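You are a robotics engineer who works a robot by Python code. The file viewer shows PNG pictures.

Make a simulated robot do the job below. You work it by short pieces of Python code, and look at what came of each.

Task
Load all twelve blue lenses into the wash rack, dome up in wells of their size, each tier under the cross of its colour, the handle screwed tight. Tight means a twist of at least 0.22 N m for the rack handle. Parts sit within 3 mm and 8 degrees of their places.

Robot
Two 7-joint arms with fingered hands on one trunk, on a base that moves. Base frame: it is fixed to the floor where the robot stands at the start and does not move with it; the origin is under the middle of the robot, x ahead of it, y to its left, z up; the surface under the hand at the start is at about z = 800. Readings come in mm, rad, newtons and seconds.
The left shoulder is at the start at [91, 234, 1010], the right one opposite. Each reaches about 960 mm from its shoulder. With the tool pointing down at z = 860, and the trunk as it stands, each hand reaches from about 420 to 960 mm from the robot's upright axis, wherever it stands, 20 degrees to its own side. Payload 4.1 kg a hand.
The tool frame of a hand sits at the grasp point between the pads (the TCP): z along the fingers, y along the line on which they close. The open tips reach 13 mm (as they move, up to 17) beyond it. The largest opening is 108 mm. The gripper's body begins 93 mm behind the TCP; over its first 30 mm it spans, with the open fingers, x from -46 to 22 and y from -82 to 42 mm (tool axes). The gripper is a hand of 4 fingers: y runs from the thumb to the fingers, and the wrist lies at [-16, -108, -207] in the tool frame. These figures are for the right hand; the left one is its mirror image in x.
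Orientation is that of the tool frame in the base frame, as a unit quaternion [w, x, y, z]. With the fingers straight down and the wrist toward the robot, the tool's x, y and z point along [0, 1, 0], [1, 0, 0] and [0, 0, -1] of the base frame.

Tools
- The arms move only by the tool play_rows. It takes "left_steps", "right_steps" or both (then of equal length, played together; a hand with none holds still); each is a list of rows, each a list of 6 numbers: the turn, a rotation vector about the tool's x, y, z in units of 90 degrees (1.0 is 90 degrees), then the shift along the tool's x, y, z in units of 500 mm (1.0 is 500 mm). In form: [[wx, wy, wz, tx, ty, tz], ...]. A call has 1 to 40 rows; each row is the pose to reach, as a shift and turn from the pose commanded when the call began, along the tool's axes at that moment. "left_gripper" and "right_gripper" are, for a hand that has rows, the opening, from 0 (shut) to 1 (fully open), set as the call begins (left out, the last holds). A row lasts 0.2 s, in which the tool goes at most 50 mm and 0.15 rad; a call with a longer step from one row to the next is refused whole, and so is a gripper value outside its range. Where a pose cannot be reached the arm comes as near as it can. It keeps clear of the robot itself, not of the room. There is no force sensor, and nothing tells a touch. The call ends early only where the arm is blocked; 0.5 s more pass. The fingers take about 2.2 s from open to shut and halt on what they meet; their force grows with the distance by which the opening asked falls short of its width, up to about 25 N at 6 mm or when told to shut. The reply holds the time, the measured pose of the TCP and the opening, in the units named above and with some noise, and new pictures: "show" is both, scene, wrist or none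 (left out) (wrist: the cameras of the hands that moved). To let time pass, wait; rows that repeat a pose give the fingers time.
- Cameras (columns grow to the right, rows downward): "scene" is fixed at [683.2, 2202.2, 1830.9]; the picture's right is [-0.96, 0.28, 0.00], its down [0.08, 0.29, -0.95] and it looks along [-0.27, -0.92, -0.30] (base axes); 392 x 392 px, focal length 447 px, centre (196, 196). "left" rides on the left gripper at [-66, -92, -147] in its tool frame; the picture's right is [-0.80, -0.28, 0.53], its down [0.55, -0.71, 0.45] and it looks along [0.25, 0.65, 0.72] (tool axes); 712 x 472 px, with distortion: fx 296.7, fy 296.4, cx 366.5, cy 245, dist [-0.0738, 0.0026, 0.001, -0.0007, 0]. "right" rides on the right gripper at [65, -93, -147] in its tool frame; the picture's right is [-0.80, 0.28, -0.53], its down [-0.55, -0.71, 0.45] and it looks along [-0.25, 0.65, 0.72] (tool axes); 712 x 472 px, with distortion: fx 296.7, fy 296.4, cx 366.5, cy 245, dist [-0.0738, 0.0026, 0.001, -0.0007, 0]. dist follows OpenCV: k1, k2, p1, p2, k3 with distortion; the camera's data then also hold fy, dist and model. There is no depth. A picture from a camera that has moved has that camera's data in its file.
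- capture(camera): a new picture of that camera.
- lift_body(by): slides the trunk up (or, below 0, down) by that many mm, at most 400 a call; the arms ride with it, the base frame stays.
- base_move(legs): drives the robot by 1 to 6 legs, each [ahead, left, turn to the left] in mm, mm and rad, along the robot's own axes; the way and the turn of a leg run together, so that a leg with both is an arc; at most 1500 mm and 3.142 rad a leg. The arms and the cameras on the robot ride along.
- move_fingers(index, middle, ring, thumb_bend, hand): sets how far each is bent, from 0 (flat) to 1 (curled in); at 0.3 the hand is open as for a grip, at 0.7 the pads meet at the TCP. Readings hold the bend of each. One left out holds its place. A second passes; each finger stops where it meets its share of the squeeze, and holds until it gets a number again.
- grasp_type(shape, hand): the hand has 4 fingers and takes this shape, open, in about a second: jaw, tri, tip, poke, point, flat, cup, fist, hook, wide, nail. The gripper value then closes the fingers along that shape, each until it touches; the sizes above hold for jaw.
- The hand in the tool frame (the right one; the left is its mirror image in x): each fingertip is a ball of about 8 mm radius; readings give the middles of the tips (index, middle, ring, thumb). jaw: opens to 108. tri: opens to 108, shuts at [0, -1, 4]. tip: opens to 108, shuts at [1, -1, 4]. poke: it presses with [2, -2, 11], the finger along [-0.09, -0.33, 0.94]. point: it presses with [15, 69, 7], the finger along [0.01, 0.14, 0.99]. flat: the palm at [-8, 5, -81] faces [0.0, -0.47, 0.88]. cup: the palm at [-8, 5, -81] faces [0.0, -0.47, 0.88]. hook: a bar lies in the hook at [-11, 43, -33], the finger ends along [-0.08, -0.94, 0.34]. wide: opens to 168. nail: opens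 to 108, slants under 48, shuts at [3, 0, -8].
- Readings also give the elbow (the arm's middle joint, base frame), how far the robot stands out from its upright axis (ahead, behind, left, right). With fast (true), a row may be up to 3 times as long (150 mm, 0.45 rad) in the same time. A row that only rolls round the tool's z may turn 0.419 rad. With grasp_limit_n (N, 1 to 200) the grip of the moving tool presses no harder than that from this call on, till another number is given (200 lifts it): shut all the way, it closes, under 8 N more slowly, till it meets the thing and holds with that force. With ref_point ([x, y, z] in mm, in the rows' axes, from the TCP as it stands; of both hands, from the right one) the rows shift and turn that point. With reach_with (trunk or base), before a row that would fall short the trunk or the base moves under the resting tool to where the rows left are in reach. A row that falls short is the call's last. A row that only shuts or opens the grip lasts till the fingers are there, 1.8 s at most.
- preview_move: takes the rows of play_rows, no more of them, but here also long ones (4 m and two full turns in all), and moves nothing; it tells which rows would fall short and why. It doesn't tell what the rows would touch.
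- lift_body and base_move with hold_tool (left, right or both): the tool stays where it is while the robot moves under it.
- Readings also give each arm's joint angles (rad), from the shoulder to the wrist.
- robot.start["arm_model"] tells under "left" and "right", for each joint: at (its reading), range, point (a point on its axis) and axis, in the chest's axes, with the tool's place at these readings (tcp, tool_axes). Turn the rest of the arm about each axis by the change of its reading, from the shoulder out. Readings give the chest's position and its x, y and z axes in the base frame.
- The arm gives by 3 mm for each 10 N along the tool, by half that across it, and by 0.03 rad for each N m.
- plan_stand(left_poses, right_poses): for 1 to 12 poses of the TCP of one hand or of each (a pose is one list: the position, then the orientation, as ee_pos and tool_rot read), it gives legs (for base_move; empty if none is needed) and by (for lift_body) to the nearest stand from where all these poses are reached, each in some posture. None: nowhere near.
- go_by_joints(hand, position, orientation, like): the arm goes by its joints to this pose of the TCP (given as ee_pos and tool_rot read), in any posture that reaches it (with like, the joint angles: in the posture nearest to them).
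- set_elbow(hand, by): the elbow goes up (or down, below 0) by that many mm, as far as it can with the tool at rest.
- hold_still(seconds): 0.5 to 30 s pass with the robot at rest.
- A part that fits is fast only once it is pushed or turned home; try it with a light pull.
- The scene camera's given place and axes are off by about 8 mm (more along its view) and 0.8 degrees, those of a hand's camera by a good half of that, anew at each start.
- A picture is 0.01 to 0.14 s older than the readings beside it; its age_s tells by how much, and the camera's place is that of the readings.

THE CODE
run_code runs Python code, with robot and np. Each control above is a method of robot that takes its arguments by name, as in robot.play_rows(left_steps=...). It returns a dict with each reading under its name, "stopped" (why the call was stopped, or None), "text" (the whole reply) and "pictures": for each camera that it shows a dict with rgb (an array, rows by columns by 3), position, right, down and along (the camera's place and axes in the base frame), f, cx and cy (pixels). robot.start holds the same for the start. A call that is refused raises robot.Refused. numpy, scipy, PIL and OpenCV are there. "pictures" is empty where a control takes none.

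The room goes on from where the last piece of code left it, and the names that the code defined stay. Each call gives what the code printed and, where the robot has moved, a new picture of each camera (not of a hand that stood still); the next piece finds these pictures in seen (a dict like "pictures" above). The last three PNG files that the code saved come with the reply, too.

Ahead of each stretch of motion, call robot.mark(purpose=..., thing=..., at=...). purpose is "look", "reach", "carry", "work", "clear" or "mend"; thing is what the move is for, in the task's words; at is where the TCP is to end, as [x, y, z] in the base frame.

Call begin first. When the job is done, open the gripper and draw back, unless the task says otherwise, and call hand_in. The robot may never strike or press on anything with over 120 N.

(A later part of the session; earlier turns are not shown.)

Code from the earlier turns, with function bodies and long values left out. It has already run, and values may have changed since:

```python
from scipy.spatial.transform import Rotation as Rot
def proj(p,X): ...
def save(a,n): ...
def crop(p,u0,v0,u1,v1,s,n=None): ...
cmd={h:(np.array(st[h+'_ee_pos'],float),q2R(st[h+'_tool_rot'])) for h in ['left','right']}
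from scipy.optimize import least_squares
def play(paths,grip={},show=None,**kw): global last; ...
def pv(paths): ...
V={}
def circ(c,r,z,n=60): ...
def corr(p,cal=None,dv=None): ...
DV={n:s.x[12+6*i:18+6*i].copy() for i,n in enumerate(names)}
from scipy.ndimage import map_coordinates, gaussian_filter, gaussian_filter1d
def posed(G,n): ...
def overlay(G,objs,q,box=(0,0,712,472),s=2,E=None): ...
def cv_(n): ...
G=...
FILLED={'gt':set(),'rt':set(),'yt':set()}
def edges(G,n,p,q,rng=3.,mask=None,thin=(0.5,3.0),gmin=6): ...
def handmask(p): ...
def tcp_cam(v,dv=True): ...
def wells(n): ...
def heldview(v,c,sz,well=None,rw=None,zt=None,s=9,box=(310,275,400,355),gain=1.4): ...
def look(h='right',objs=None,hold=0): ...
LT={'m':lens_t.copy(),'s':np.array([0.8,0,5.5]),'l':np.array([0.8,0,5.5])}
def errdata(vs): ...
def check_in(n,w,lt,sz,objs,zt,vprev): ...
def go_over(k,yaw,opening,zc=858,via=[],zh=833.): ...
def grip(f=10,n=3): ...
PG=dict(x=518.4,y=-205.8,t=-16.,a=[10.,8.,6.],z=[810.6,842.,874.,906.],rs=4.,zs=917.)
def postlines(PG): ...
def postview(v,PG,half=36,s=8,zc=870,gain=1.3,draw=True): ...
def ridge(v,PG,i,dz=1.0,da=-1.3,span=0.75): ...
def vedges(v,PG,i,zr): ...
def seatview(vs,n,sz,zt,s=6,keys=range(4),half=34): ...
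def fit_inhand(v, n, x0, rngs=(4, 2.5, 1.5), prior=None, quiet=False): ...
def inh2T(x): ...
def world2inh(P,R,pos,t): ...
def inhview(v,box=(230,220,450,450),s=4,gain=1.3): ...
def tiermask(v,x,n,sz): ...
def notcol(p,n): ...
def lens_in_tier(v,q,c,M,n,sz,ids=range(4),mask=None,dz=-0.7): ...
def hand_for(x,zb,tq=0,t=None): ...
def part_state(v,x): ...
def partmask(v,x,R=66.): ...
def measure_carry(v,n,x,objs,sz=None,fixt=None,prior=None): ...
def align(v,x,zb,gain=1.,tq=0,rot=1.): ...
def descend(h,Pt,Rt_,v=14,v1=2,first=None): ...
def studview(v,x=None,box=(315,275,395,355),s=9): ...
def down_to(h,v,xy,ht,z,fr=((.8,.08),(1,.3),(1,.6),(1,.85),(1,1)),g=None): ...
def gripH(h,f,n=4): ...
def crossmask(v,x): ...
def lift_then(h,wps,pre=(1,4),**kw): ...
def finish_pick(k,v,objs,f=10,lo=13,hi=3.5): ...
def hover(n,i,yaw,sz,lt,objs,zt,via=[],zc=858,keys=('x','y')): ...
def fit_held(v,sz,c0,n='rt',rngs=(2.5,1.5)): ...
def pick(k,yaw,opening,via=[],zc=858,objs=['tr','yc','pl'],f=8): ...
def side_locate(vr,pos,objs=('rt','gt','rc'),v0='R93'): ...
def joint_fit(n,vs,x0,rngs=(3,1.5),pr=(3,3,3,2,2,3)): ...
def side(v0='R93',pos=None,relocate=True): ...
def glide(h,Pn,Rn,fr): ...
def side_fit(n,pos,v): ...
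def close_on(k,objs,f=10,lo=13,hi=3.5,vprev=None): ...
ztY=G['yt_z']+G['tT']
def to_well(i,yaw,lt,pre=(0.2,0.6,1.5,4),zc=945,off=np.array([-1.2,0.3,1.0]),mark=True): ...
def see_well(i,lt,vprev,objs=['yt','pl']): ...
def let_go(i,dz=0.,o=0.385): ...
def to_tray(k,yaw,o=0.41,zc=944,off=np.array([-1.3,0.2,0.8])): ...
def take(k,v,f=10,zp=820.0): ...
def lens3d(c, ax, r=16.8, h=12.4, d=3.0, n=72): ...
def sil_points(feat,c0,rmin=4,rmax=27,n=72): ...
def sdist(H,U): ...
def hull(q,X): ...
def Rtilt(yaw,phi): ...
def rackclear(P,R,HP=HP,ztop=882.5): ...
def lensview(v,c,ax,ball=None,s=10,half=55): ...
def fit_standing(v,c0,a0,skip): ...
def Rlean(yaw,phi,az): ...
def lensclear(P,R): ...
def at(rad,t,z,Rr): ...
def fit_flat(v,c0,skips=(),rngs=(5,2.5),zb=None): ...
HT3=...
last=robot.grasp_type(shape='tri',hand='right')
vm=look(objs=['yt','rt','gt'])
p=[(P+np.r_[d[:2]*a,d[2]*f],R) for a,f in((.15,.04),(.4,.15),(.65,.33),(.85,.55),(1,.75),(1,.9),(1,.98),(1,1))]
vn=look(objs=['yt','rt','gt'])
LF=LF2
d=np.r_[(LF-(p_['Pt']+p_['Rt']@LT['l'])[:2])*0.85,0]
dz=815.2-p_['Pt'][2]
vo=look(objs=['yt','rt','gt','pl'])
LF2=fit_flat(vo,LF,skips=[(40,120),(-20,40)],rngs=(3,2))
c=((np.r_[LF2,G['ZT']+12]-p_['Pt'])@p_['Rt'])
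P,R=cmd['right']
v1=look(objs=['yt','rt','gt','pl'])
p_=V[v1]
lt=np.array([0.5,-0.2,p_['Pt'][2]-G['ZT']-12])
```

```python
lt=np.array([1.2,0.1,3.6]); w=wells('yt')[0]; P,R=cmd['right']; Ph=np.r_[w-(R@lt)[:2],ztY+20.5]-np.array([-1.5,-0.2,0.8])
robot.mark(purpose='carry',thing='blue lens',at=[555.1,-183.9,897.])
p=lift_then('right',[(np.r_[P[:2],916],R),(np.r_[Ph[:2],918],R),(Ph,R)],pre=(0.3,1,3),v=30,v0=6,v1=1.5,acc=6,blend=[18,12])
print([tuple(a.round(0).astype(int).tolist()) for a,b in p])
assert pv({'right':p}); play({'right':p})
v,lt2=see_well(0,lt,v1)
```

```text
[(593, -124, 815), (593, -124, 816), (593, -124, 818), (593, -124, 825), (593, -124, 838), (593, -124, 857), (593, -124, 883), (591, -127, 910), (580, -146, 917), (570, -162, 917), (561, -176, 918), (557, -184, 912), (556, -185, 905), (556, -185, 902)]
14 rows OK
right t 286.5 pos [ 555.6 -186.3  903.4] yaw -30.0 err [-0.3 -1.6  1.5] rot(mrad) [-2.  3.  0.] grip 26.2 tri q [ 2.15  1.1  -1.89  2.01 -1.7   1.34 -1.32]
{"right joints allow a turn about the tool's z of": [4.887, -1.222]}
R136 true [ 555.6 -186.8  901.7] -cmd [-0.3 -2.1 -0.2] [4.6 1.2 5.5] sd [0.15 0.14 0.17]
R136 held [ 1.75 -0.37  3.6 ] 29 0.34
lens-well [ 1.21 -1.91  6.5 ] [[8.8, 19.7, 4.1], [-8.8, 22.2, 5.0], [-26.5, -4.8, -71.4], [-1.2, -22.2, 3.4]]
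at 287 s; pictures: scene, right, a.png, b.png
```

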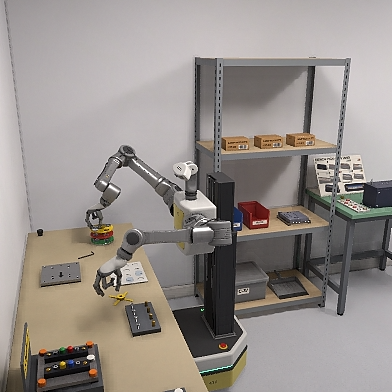

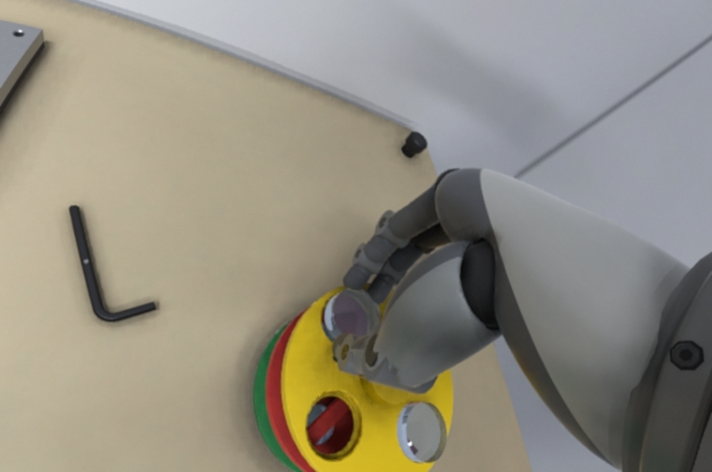

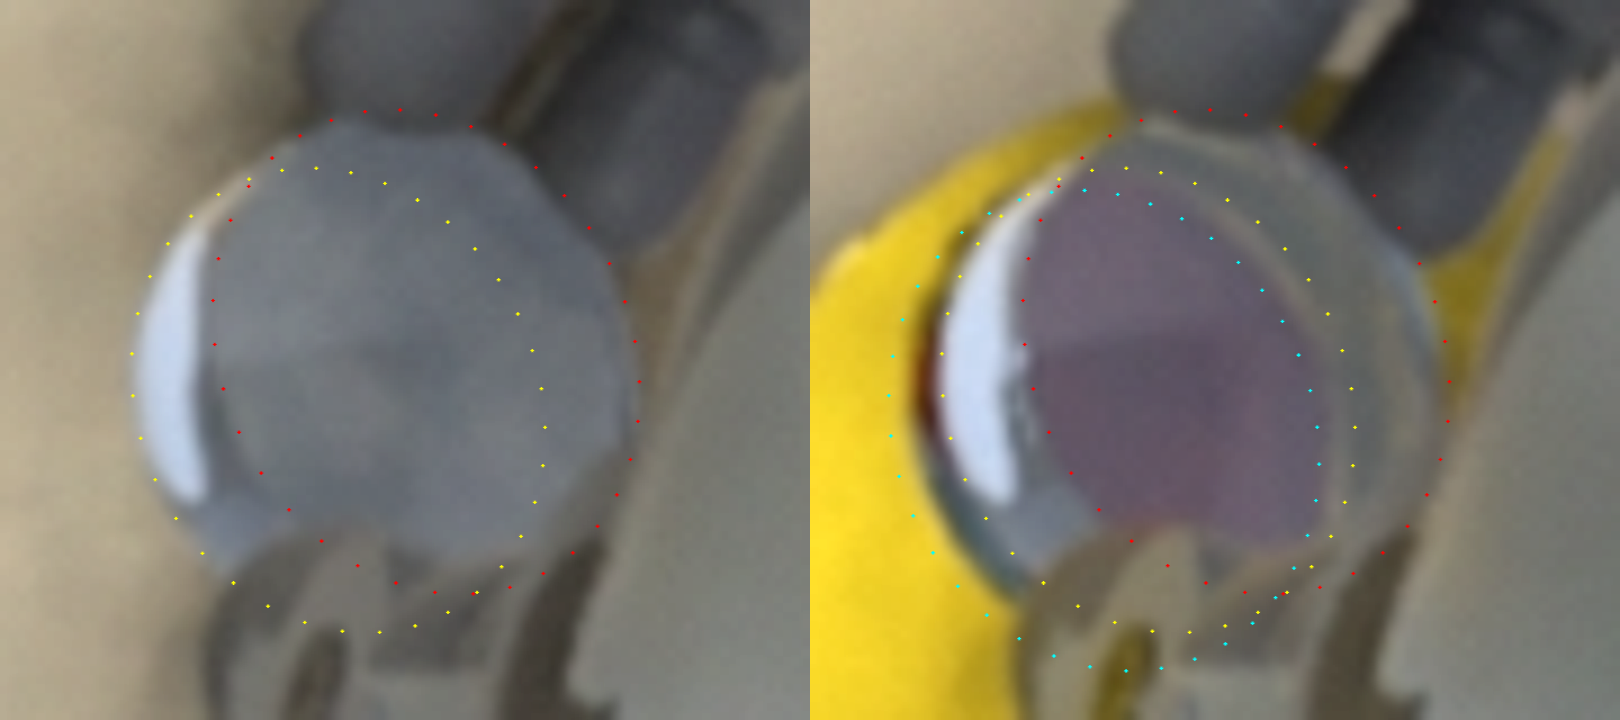

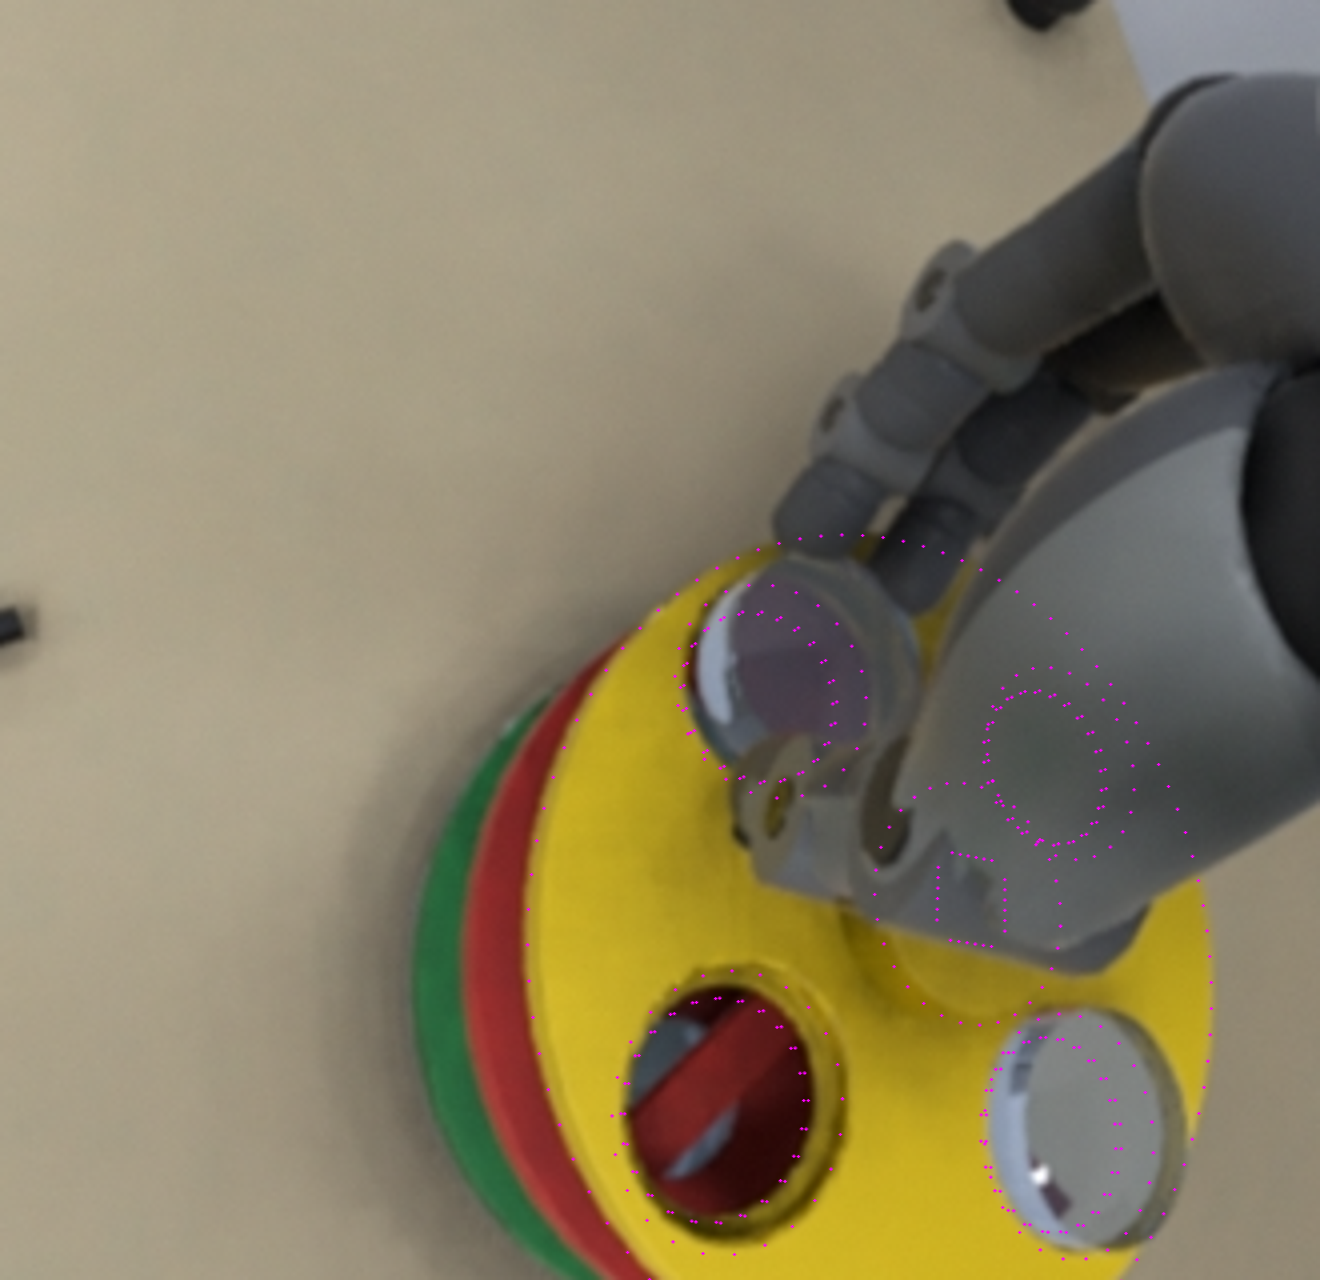

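```python
def loc_yt(v,show=False):
    # locate on the yellow tier, leaving out the outer rim where its side wall faces the camera
    p=V[v]; m0=p.get('mask',None); m0=handmask(p) if m0 is None else m0; best=None
    for trial in ((0,0,0),(1.5,0,0),(-1.5,0,0),(0,1.5,0),(0,-1.5,0)):
        DV[v]=np.r_[trial,0,0,0].astype(float)
        for rng in(3,2,1.3):
            q=cv_(v); X,T,N,W,up=posed(G,'yt'); e=edges(G,'yt',p,q,rng,mask=m0)
            if e is None: continue
            ii,uv,nn=e; r=np.hypot(X[ii,0]-G['yt_x'],X[ii,1]-G['yt_y']); facing=np.sum((q['position']-X[ii])*N[ii],1)>0
            kp=~((r>62.5)&facing); ii,uv,nn=ii[kp],uv[kp],nn[kp]
            # silhouette of the lower outer edge where the wall faces the camera
            a=np.radians(np.arange(0,360,4)); Nn=np.c_[np.cos(a),np.sin(a),0*a]; Xb=np.r_[G['yt_x'],G['yt_y'],G['yt_z']+ZBOT]+Nn*G['tR']
            f_=np.sum((q['position']-Xb)*Nn,1)>15; Xb,Nn=Xb[f_],Nn[f_]; ub=proj(q,Xb); ok=(ub[:,0]>8)&(ub[:,0]<703)&(ub[:,1]>8)&(ub[:,1]<463); Xb,Nn,ub=Xb[ok],Nn[ok],ub[ok]
            ok=m0[ub[:,1].astype(int),ub[:,0].astype(int)]==0; Xb,Nn,ub=Xb[ok],Nn[ok],ub[ok]
            tb=proj(q,Xb+np.c_[-Nn[:,1],Nn[:,0],Nn[:,2]]*.1)-ub; tb/=np.linalg.norm(tb,axis=1)[:,None]; nb=np.c_[-tb[:,1],tb[:,0]]; nb*=np.sign(np.sum((proj(q,Xb+Nn)-ub)*nb,1))[:,None]
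            img=p['rgb'].astype(float); ft=(img[:,:,1]-img[:,:,2])/(img.sum(2)+30); s=np.arange(-rng-2,rng+2.01,.1); S=ub[:,None]+s[None,:,None]*nb[:,None]
            g=gaussian_filter1d(map_coordinates(ft,[S[...,1],S[...,0]],order=1),6,axis=1,order=1); g[:,np.abs(s)>rng]=1; k_=g.argmin(1); good=g[np.arange(len(k_)),k_]<-0.003
            ub2=(ub+s[k_][:,None]*nb)[good]; Xb,nb=Xb[good],nb[good]
            def f(x):
                q=corr(p,dv=x); r=np.r_[np.sum((proj(q,X[ii])-uv)*nn,1),np.sum((proj(q,Xb)-ub2)*nb,1)*.7]/.4
                return np.r_[np.sign(r)*np.sqrt(np.log1p((r*1.5)**2))/1.5,x/np.r_[[1.5]*3,[3]*3]]
            s_=least_squares(f,DV[v]); DV[v]=s_.x
        sc=np.sum(np.exp(-(s_.fun[:-6]/.6)**2))
        if show: print(trial,s_.x.round(2),len(ii),len(Xb),sc.round(1))
        if best is None or sc>best[0]: best=(sc,s_.x.copy())
    DV[v]=best[1]; p['Pt'],p['Rt']=tcp_cam(v); P,R=p['cmd']
    print(v,'true',p['Pt'].round(1),'-cmd',(p['Pt']-P).round(1),(Rot.from_matrix(p['Rt']@R.T).as_rotvec()*1e3).round(1))
ZBOT=-0.3
loc_yt(v,True); p=V[v]
print('lens-well',np.round((p['Pt']+p['Rt']@lt)-np.r_[w,ztY+9.4],2))
save(np.hstack([heldview(v1,lt,'l'),heldview(v,lt,'l',w,G['ytw'],ztY)]),'a.png')
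save(overlay(G,['yt'],cv_(v),(240,260,470,472),6),'b.png')
```

```text
(0, 0, 0) [-1.5  -0.41 -1.63  1.   -0.77  0.39] 16 20 26.8
(1.5, 0, 0) [-1.5  -0.41 -1.62  1.05 -0.79  0.41] 16 20 26.6
(-1.5, 0, 0) [-1.5  -0.41 -1.63  0.99 -0.76  0.38] 16 20 26.3
(0, 1.5, 0) [-1.5  -0.41 -1.64  0.98 -0.77  0.38] 16 20 26.8
(0, -1.5, 0) [-1.5  -0.4  -1.62  1.06 -0.71  0.42] 16 20 26.2
R136 true [ 554.6 -186.4  901.2] -cmd [-1.3 -1.7 -0.7] [-2.   1.1 -0.4]
lens-well [ 0.21 -1.49  6.  ]
at 287 s; pictures: a.png, b.png
```

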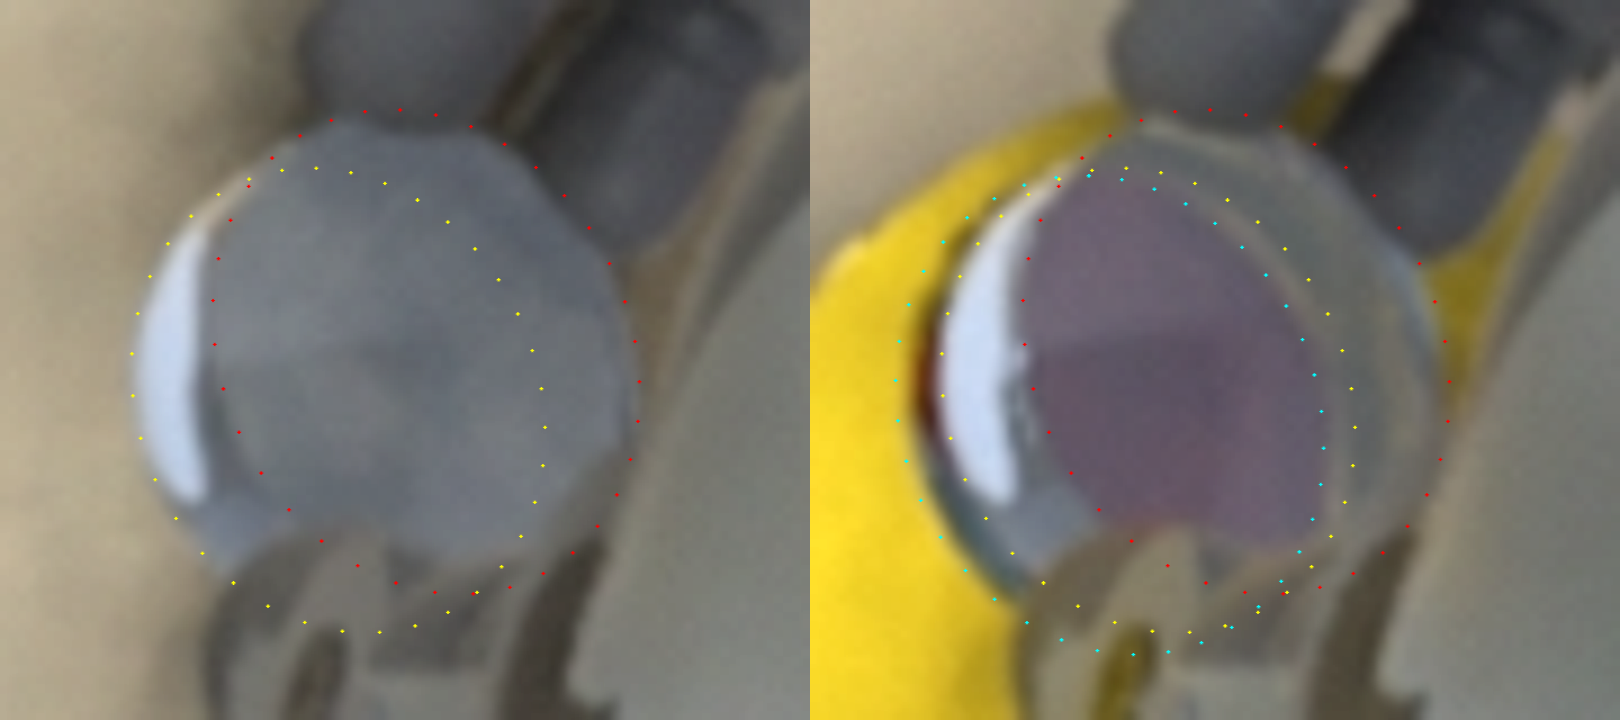

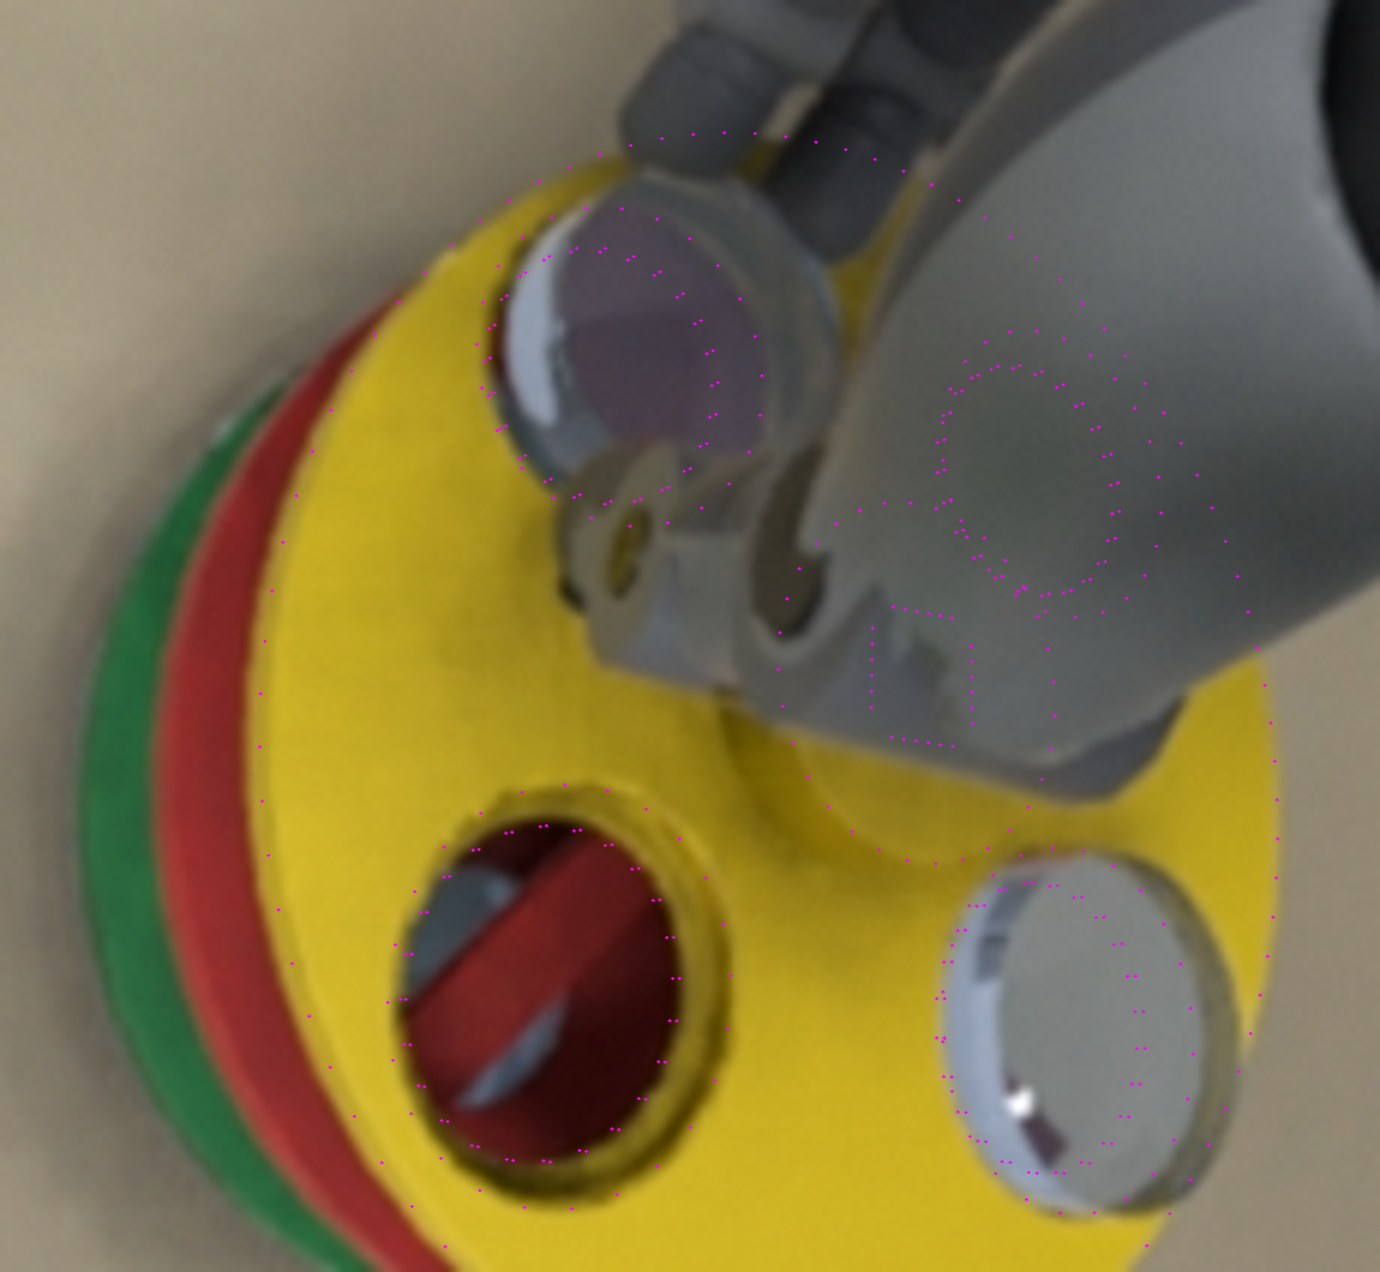

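```python
lt=np.array([1.4,-0.1,3.6]); P,R=cmd['right']; d=np.array([-0.3,0.7,0]); dz=896.2-P[2]
play({'right':[(P+d+[0,0,dz*f],R) for f in(.08,.35,.75,1)]})
def see_well(i,lt,vprev):
    v=look(hold=21.5); loc_yt(v); w=wells('yt')[i]; p=V[v]; lt2=fit_held(v,'l',lt,'yt')
    print('lens-well',np.round((p['Pt']+p['Rt']@lt)-np.r_[w,ztY+9.4],2),last['right_fingertips'])
    save(np.hstack([heldview(vprev,lt,'l'),heldview(v,lt,'l',w,G['ytw'],ztY)]),'a.png')
    c=proj(cv_(v),np.r_[PG['x'],PG['y'],ztY])[0]; u0=int(np.clip(c[0]-125,0,462)); v0=int(np.clip(c[1]-125,0,222))
    save(overlay(G,['yt'],cv_(v),(u0,v0,u0+250,v0+250),5),'b.png'); return v,lt2
vp=v; v,lt2=see_well(0,lt,vp)
```

```text
right t 287.8 pos [ 554.5 -183.4  899.1] yaw -30.0 err [-1.1  0.6  2.9] rot(mrad) [-2.  3.  0.] grip 26.7 tri q [ 2.14  1.1  -1.89  2.01 -1.71  1.34 -1.31]
{"right joints allow a turn about the tool's z of": [4.887, -1.222]}
R137 true [ 554.7 -185.7  893.9] -cmd [-0.9 -1.7 -2.3] [-0.3 -0.1  1.2]
R137 held [1.56 0.11 3.6 ] 27 0.13
lens-well [ 0.22 -0.51 -1.38] [[8.8, 19.7, 4.1], [-8.8, 22.2, 5.0], [-26.5, -4.8, -71.4], [-1.2, -22.2, 3.4]]
at 288 s; pictures: scene, right, a.png, b.png
```

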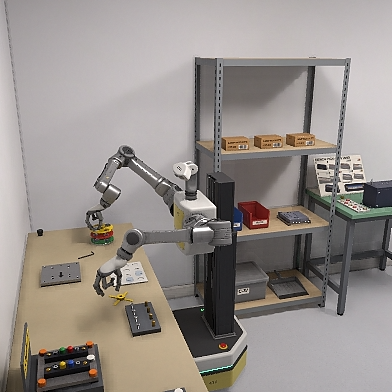

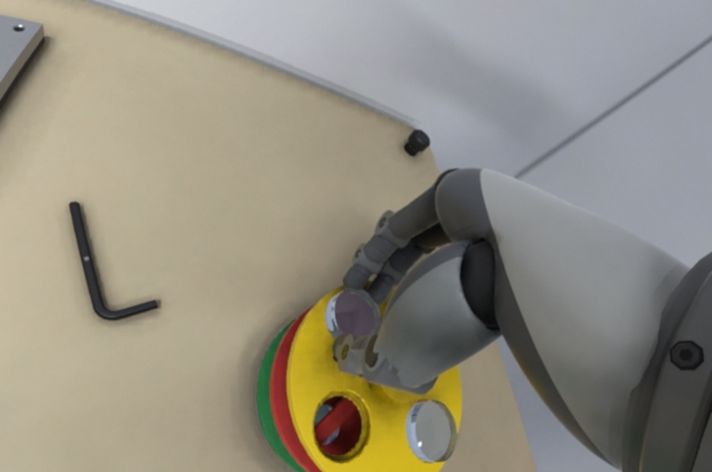

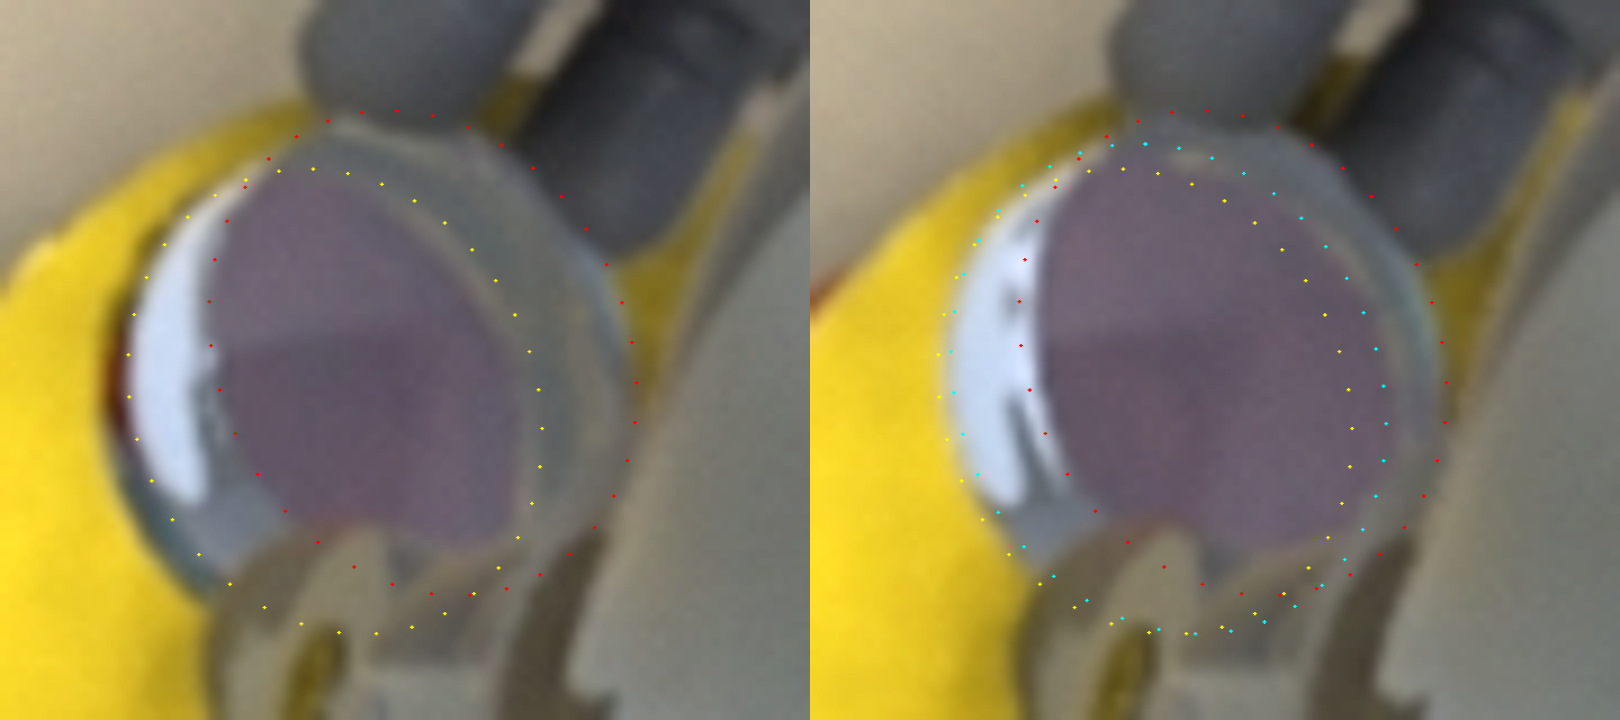

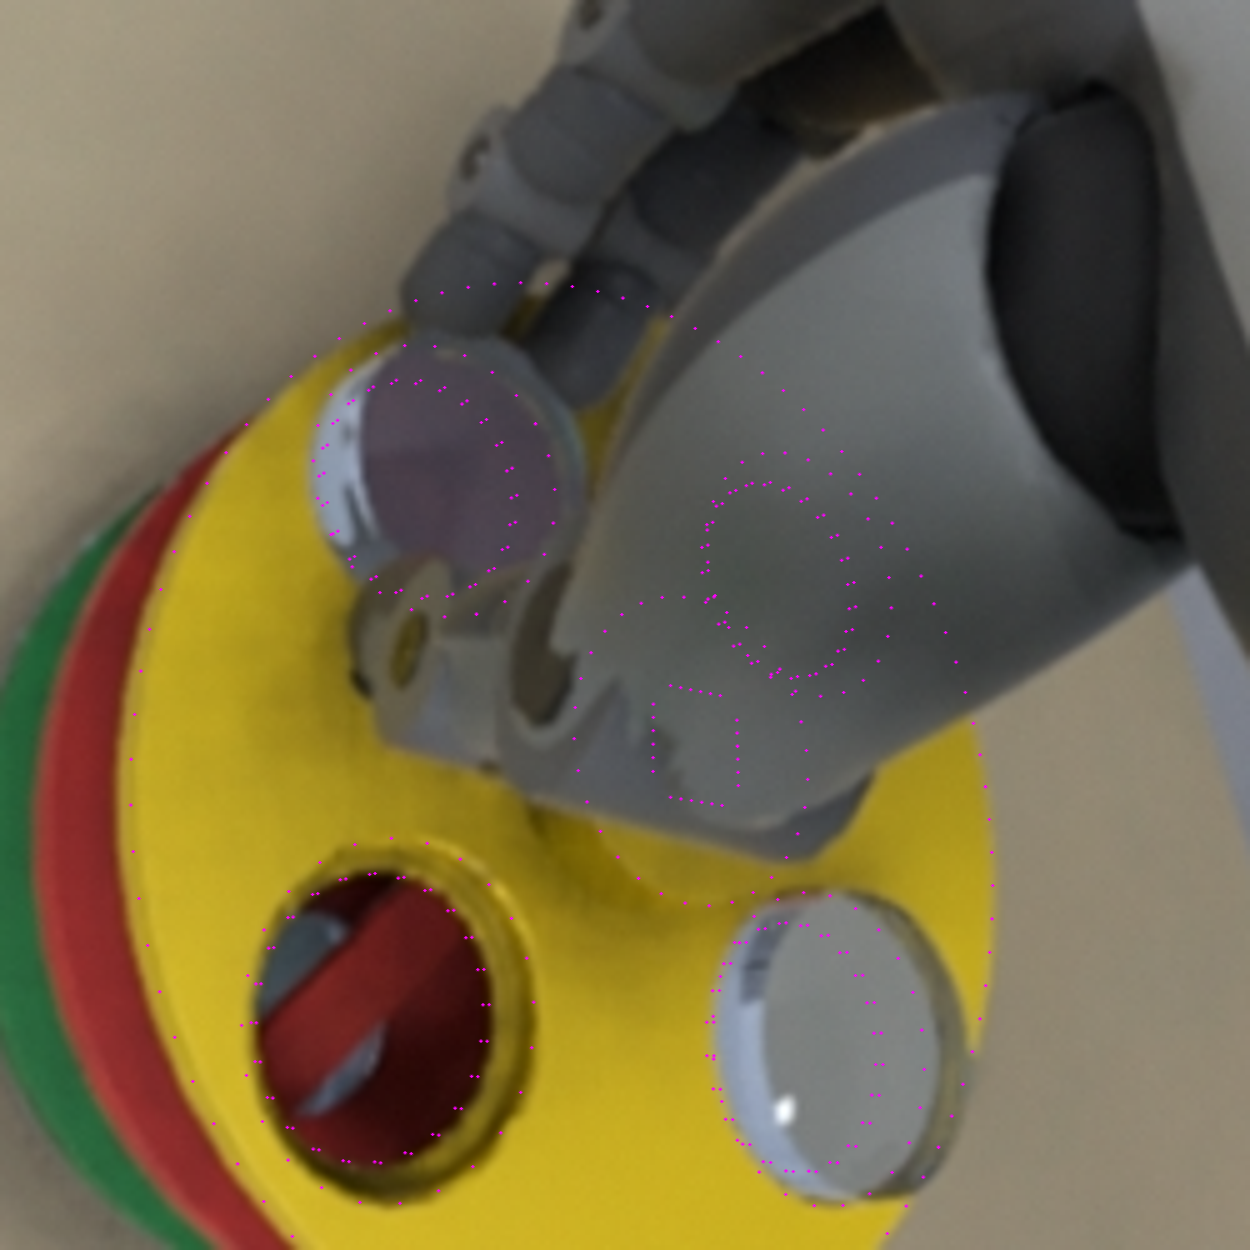

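```python
def let_go(i,dz=0.,o=0.385):
    P,R=cmd['right']; robot.mark(purpose='clear',thing='blue lens',at=list(np.round(P+[0,0,45],1)))
    play({'right':[(P+[0,0,dz],R)]},grip={'right':o}); FILLED['yt'].add(i); print(last['right_fingertips'])
    v=look(); loc_yt(v); save(np.hstack([seatview([u],'yt','l',ztY,s=9,keys=[j],half=45) for u,j in(('R114',2),(v,i))]),'a.png'); return v
v=let_go(0,-0.9)
```

```text
right t 289.3 pos [ 554.1 -184.   896.3] yaw -30.0 err [-1.5 -0.   1. ] rot(mrad) [-2.  3.  0.] grip 44.9 tri q [ 2.14  1.09 -1.89  2.01 -1.71  1.34 -1.31]
{"right joints allow a turn about the tool's z of": [4.887, -1.222]}
[[9.9, 27.4, 4.1], [-8.7, 30.7, 3.6], [-26.3, -7.2, -60.0], [-2.3, -32.3, 2.4]]
R138 true [ 554.2 -183.5  897.8] -cmd [-1.4  0.5  2.5] [-3.6  0.4  1.2]
at 289 s; pictures: scene, right, a.png
```

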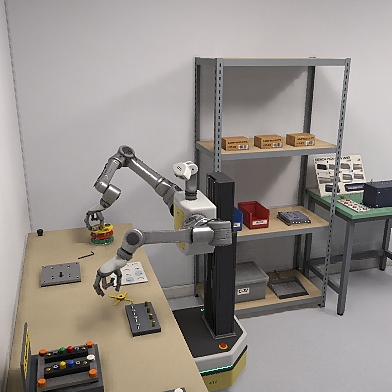

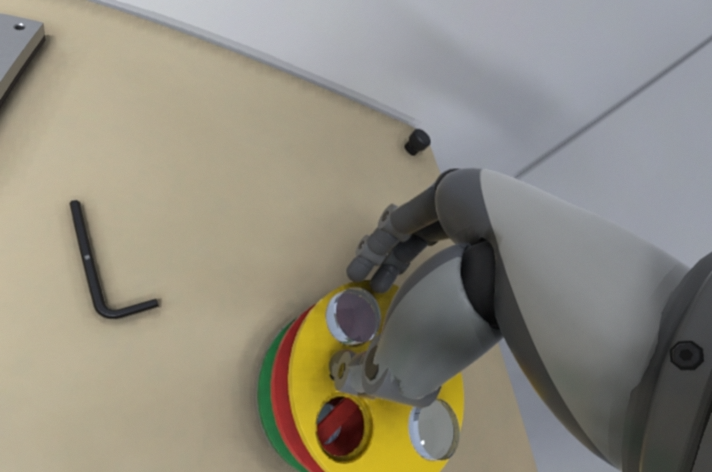

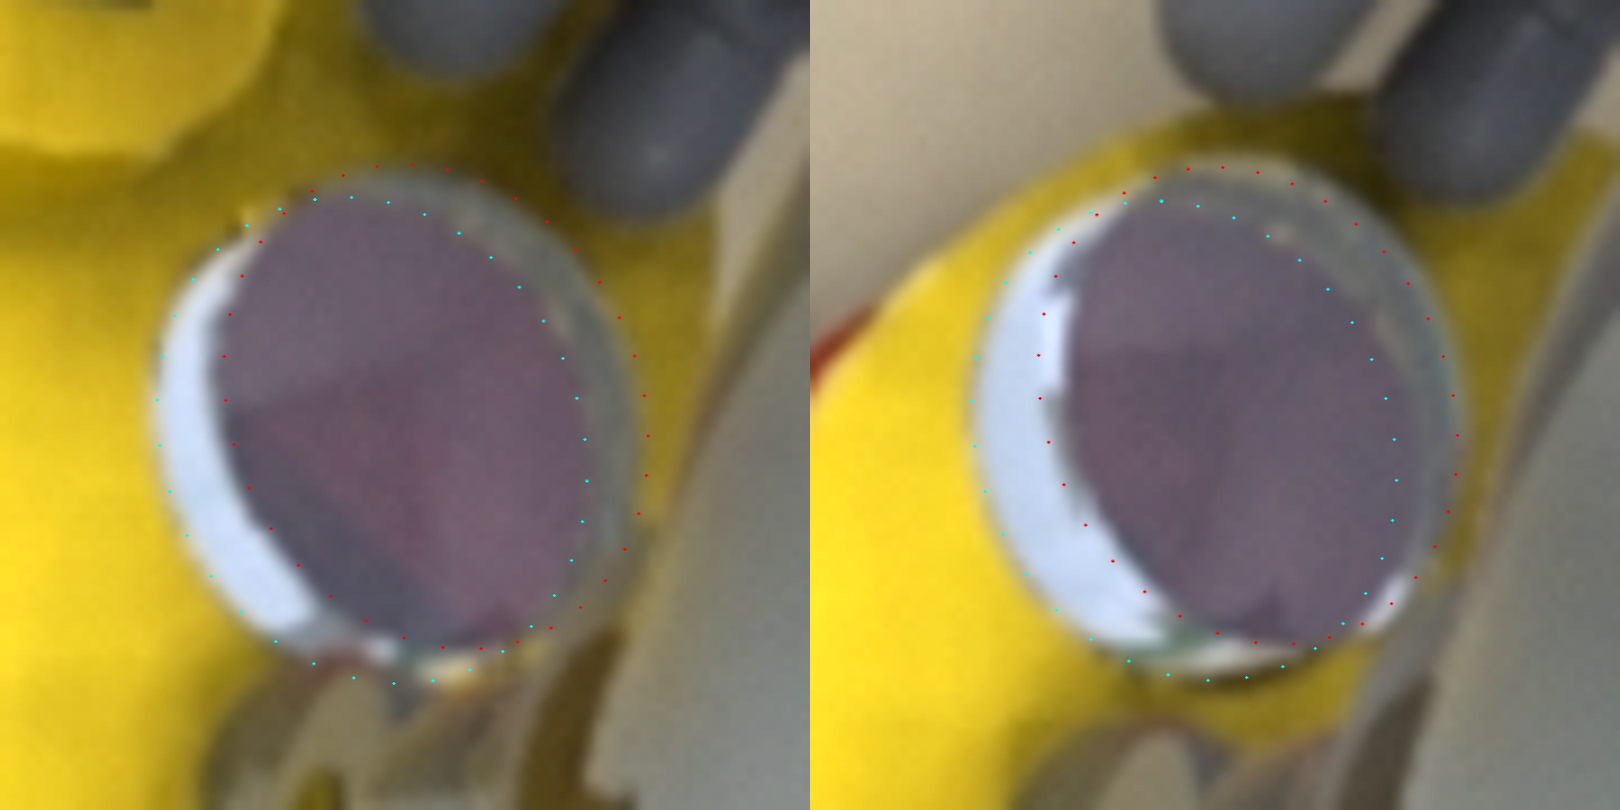

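```python
box=(315,278,395,358)
ims=[np.clip(crop(V[u],*box,8)*1.5,0,255) for u in('R137','R138','R113','R114')]
save(np.vstack([np.hstack(ims[:2]),np.hstack(ims[2:])]),'a.png')
s=robot.capture(camera='scene')['pictures']['scene']
save(crop(s['rgb'],80,210,125,250,24),'b.png')
```

```text
at 289 s; pictures: a.png, b.png
```

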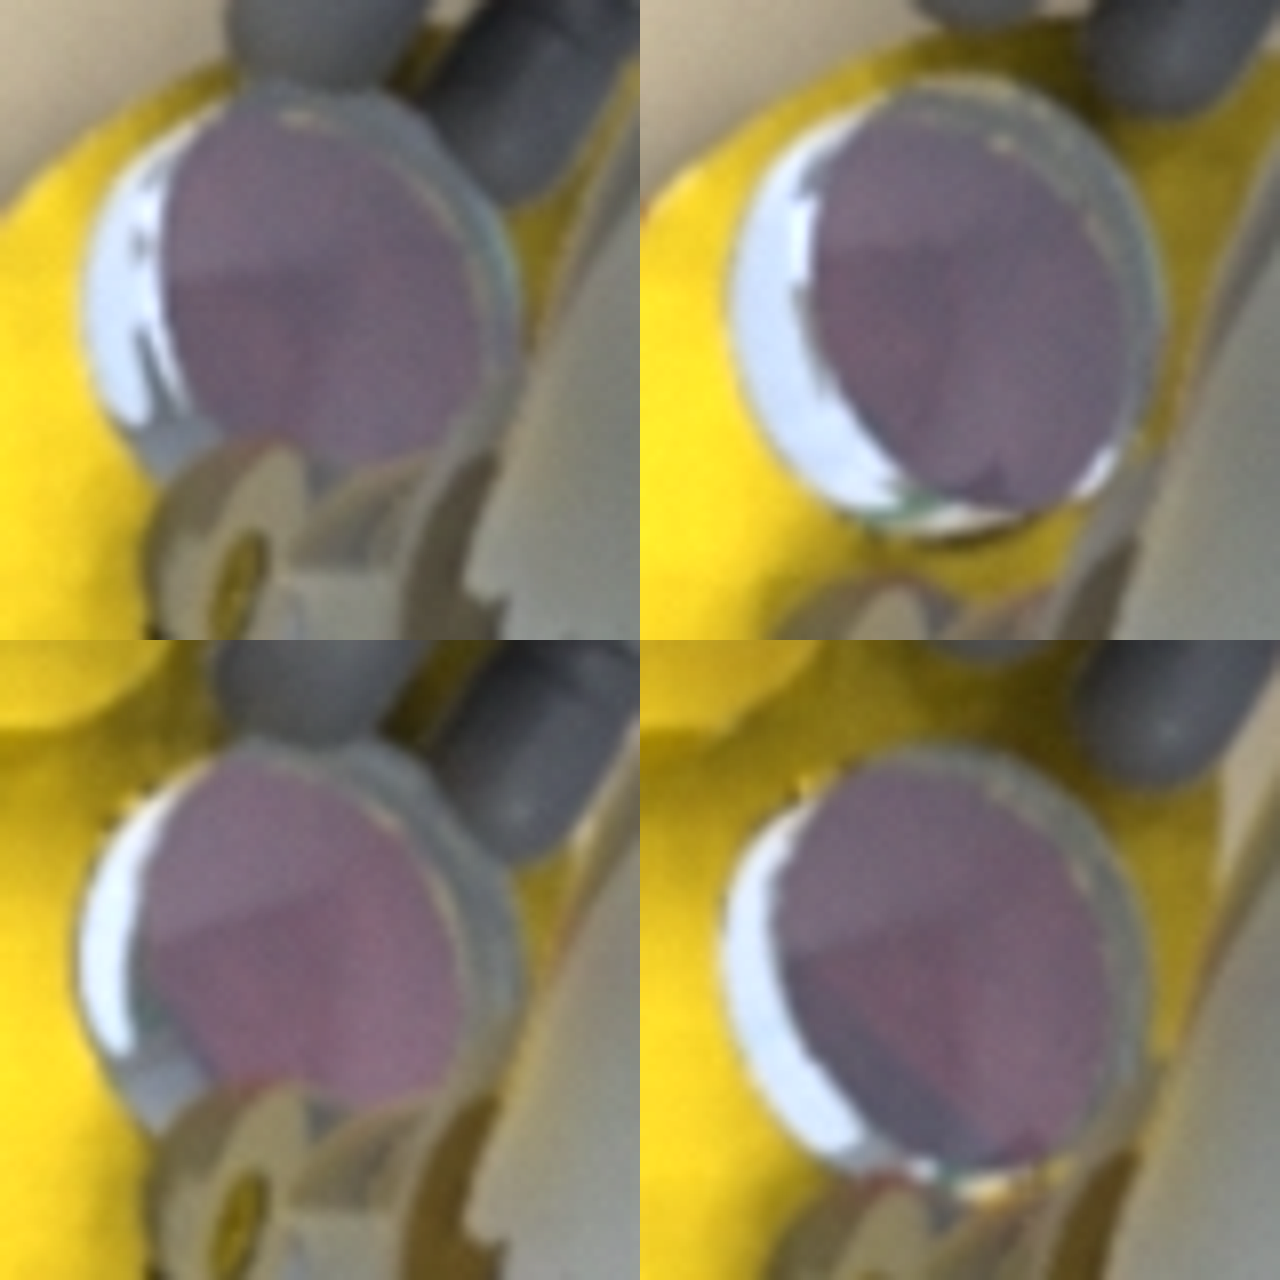

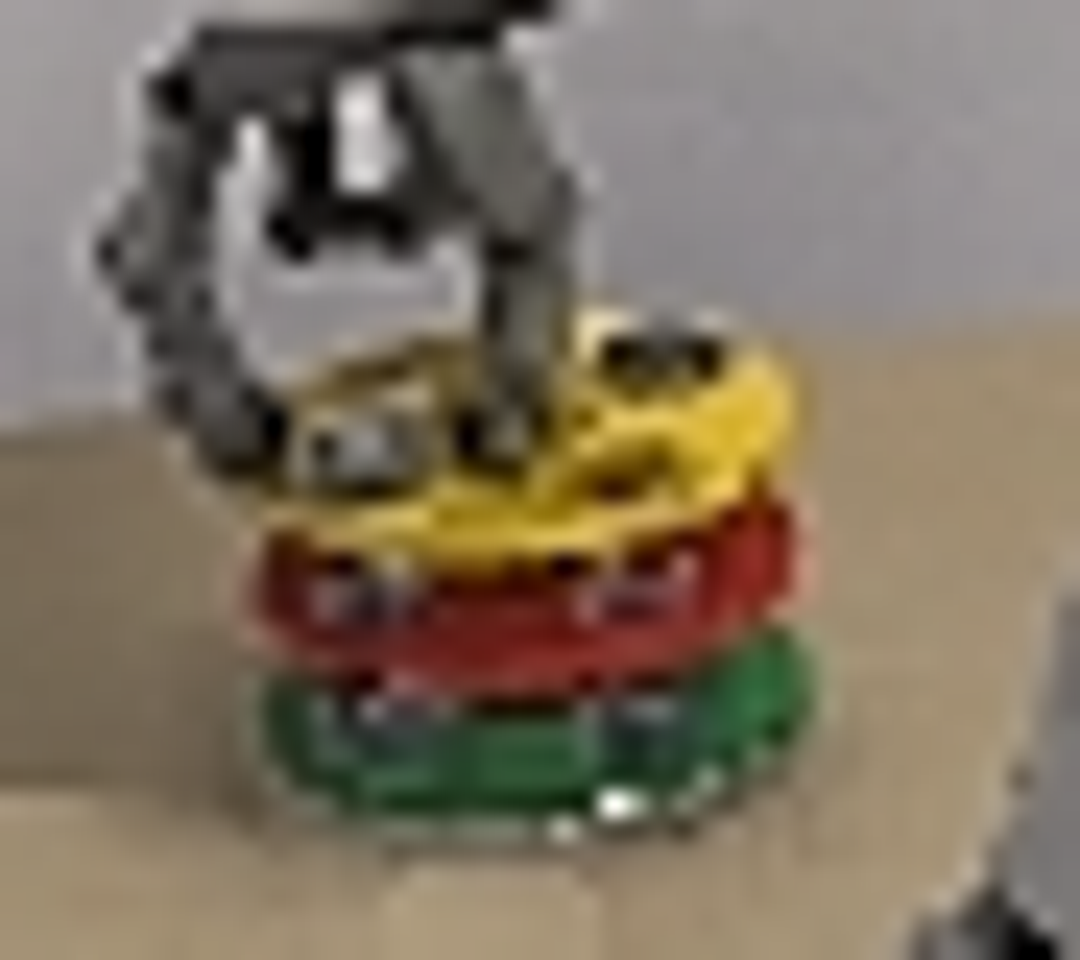

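```python
def tier_rel(v,zt_true,show=True):
    # relocate with the height and the turn held near what the arm gives
    p=V[v]; P,R=p['cmd']; m0=p.get('mask',None); m0=handmask(p) if m0 is None else m0
    for rng in(2,1.3):
        q=cv_(v); X,T,N,W,up=posed(G,'yt'); ii,uv,nn=edges(G,'yt',p,q,rng,mask=m0)
        r=np.hypot(X[ii,0]-G['yt_x'],X[ii,1]-G['yt_y']); facing=np.sum((q['position']-X[ii])*N[ii],1)>0
        kp=~((r>62.5)&facing); ii,uv,nn=ii[kp],uv[kp],nn[kp]
        z0=tcp_cam(v)[0][2]-DV[v][2]
        def f(x):
            q=corr(p,dv=x); r=np.sum((proj(q,X[ii])-uv)*nn,1)/.4
            return np.r_[np.sign(r)*np.sqrt(np.log1p((r*1.5)**2))/1.5,x[:2]/2,(z0+x[2]-zt_true)/.2,x[3:]/2]
        s=least_squares(f,DV[v]); DV[v]=s.x
    p['Pt'],p['Rt']=tcp_cam(v); print(v,p['Pt'].round(2),len(ii),np.median(np.abs(s.fun)).round(2))
def topface(v,w,z,sel):
    p=V[v]; q=cv_(v); img=p['rgb'].astype(float); ft=(img[:,:,2]-0.6*img[:,:,1])/(img.sum(2)+30); x=np.array(w,float)
    for rng in(3,1.5):
        X=circ(x,16.8,z,72); U=proj(q,X); c=U.mean(0); d=(U-c)/np.linalg.norm(U-c,axis=1)[:,None]; ang=np.degrees(np.arctan2(d[:,1],d[:,0])); k_=sel(ang)
        s=np.arange(-rng-2,rng+2,.1); S=U[k_,None]+s[None,:,None]*d[k_,None]; g=gaussian_filter1d(map_coordinates(ft,[S[...,1],S[...,0]],order=1),6,axis=1,order=1); g[:,np.abs(s)>rng]=1
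        Uo=U[k_]+s[g.argmin(1)][:,None]*d[k_]
        r=least_squares(lambda y:np.sum((proj(q,circ(y,16.8,z,72))[k_]-Uo)*d[k_],1),x,loss='cauchy',f_scale=.3); x=r.x
    return x,np.median(np.abs(r.fun))
for u,z,i in(('R113',898.0,2),('R114',896.9,2),('R137',897.5,0),('R138',896.6,0)):
    tier_rel(u,z); w_=wells('yt')[i]; p_=V[u]; vd=np.r_[w_,0]-cv_(u)['position']; vd=vd[:2]/np.linalg.norm(vd[:2]); sd_=np.array([-vd[1],vd[0]])
    sel=(lambda a:((a>-25)&(a<5))|((a>-125)&(a<-105))) if u in('R113','R137') else (lambda a:(a>-115)&(a<20))
    x,e=topface(u,w_,ztY+8.9,sel); print('   top face (if seated) off along view %.2f, to the left %.2f'%((x-w_)@vd,(x-w_)@sd_),round(e,2))
save(np.hstack([seatview([u],'yt','l',ztY,s=9,keys=[j],half=45) for u,j in(('R114',2),('R138',0))]),'a.png')
save(overlay(G,['yt'],cv_('R138'),(250,260,480,472),6),'b.png')
```

```text
R113 [ 482.29 -227.96  897.95] 113 0.44
   top face (if seated) off along view 2.40, to the left 0.56 0.06
R114 [ 482.76 -227.98  896.79] 113 0.48
   top face (if seated) off along view -0.31, to the left 0.12 0.12
R137 [ 555.08 -181.36  897.47] 12 0.44
   top face (if seated) off along view -0.69, to the left 2.30 0.16
R138 [ 555.32 -184.44  896.6 ] 5 0.07
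   top face (if seated) off along view 2.32, to the left 1.51 0.22
at 289 s; pictures: a.png, b.png
```

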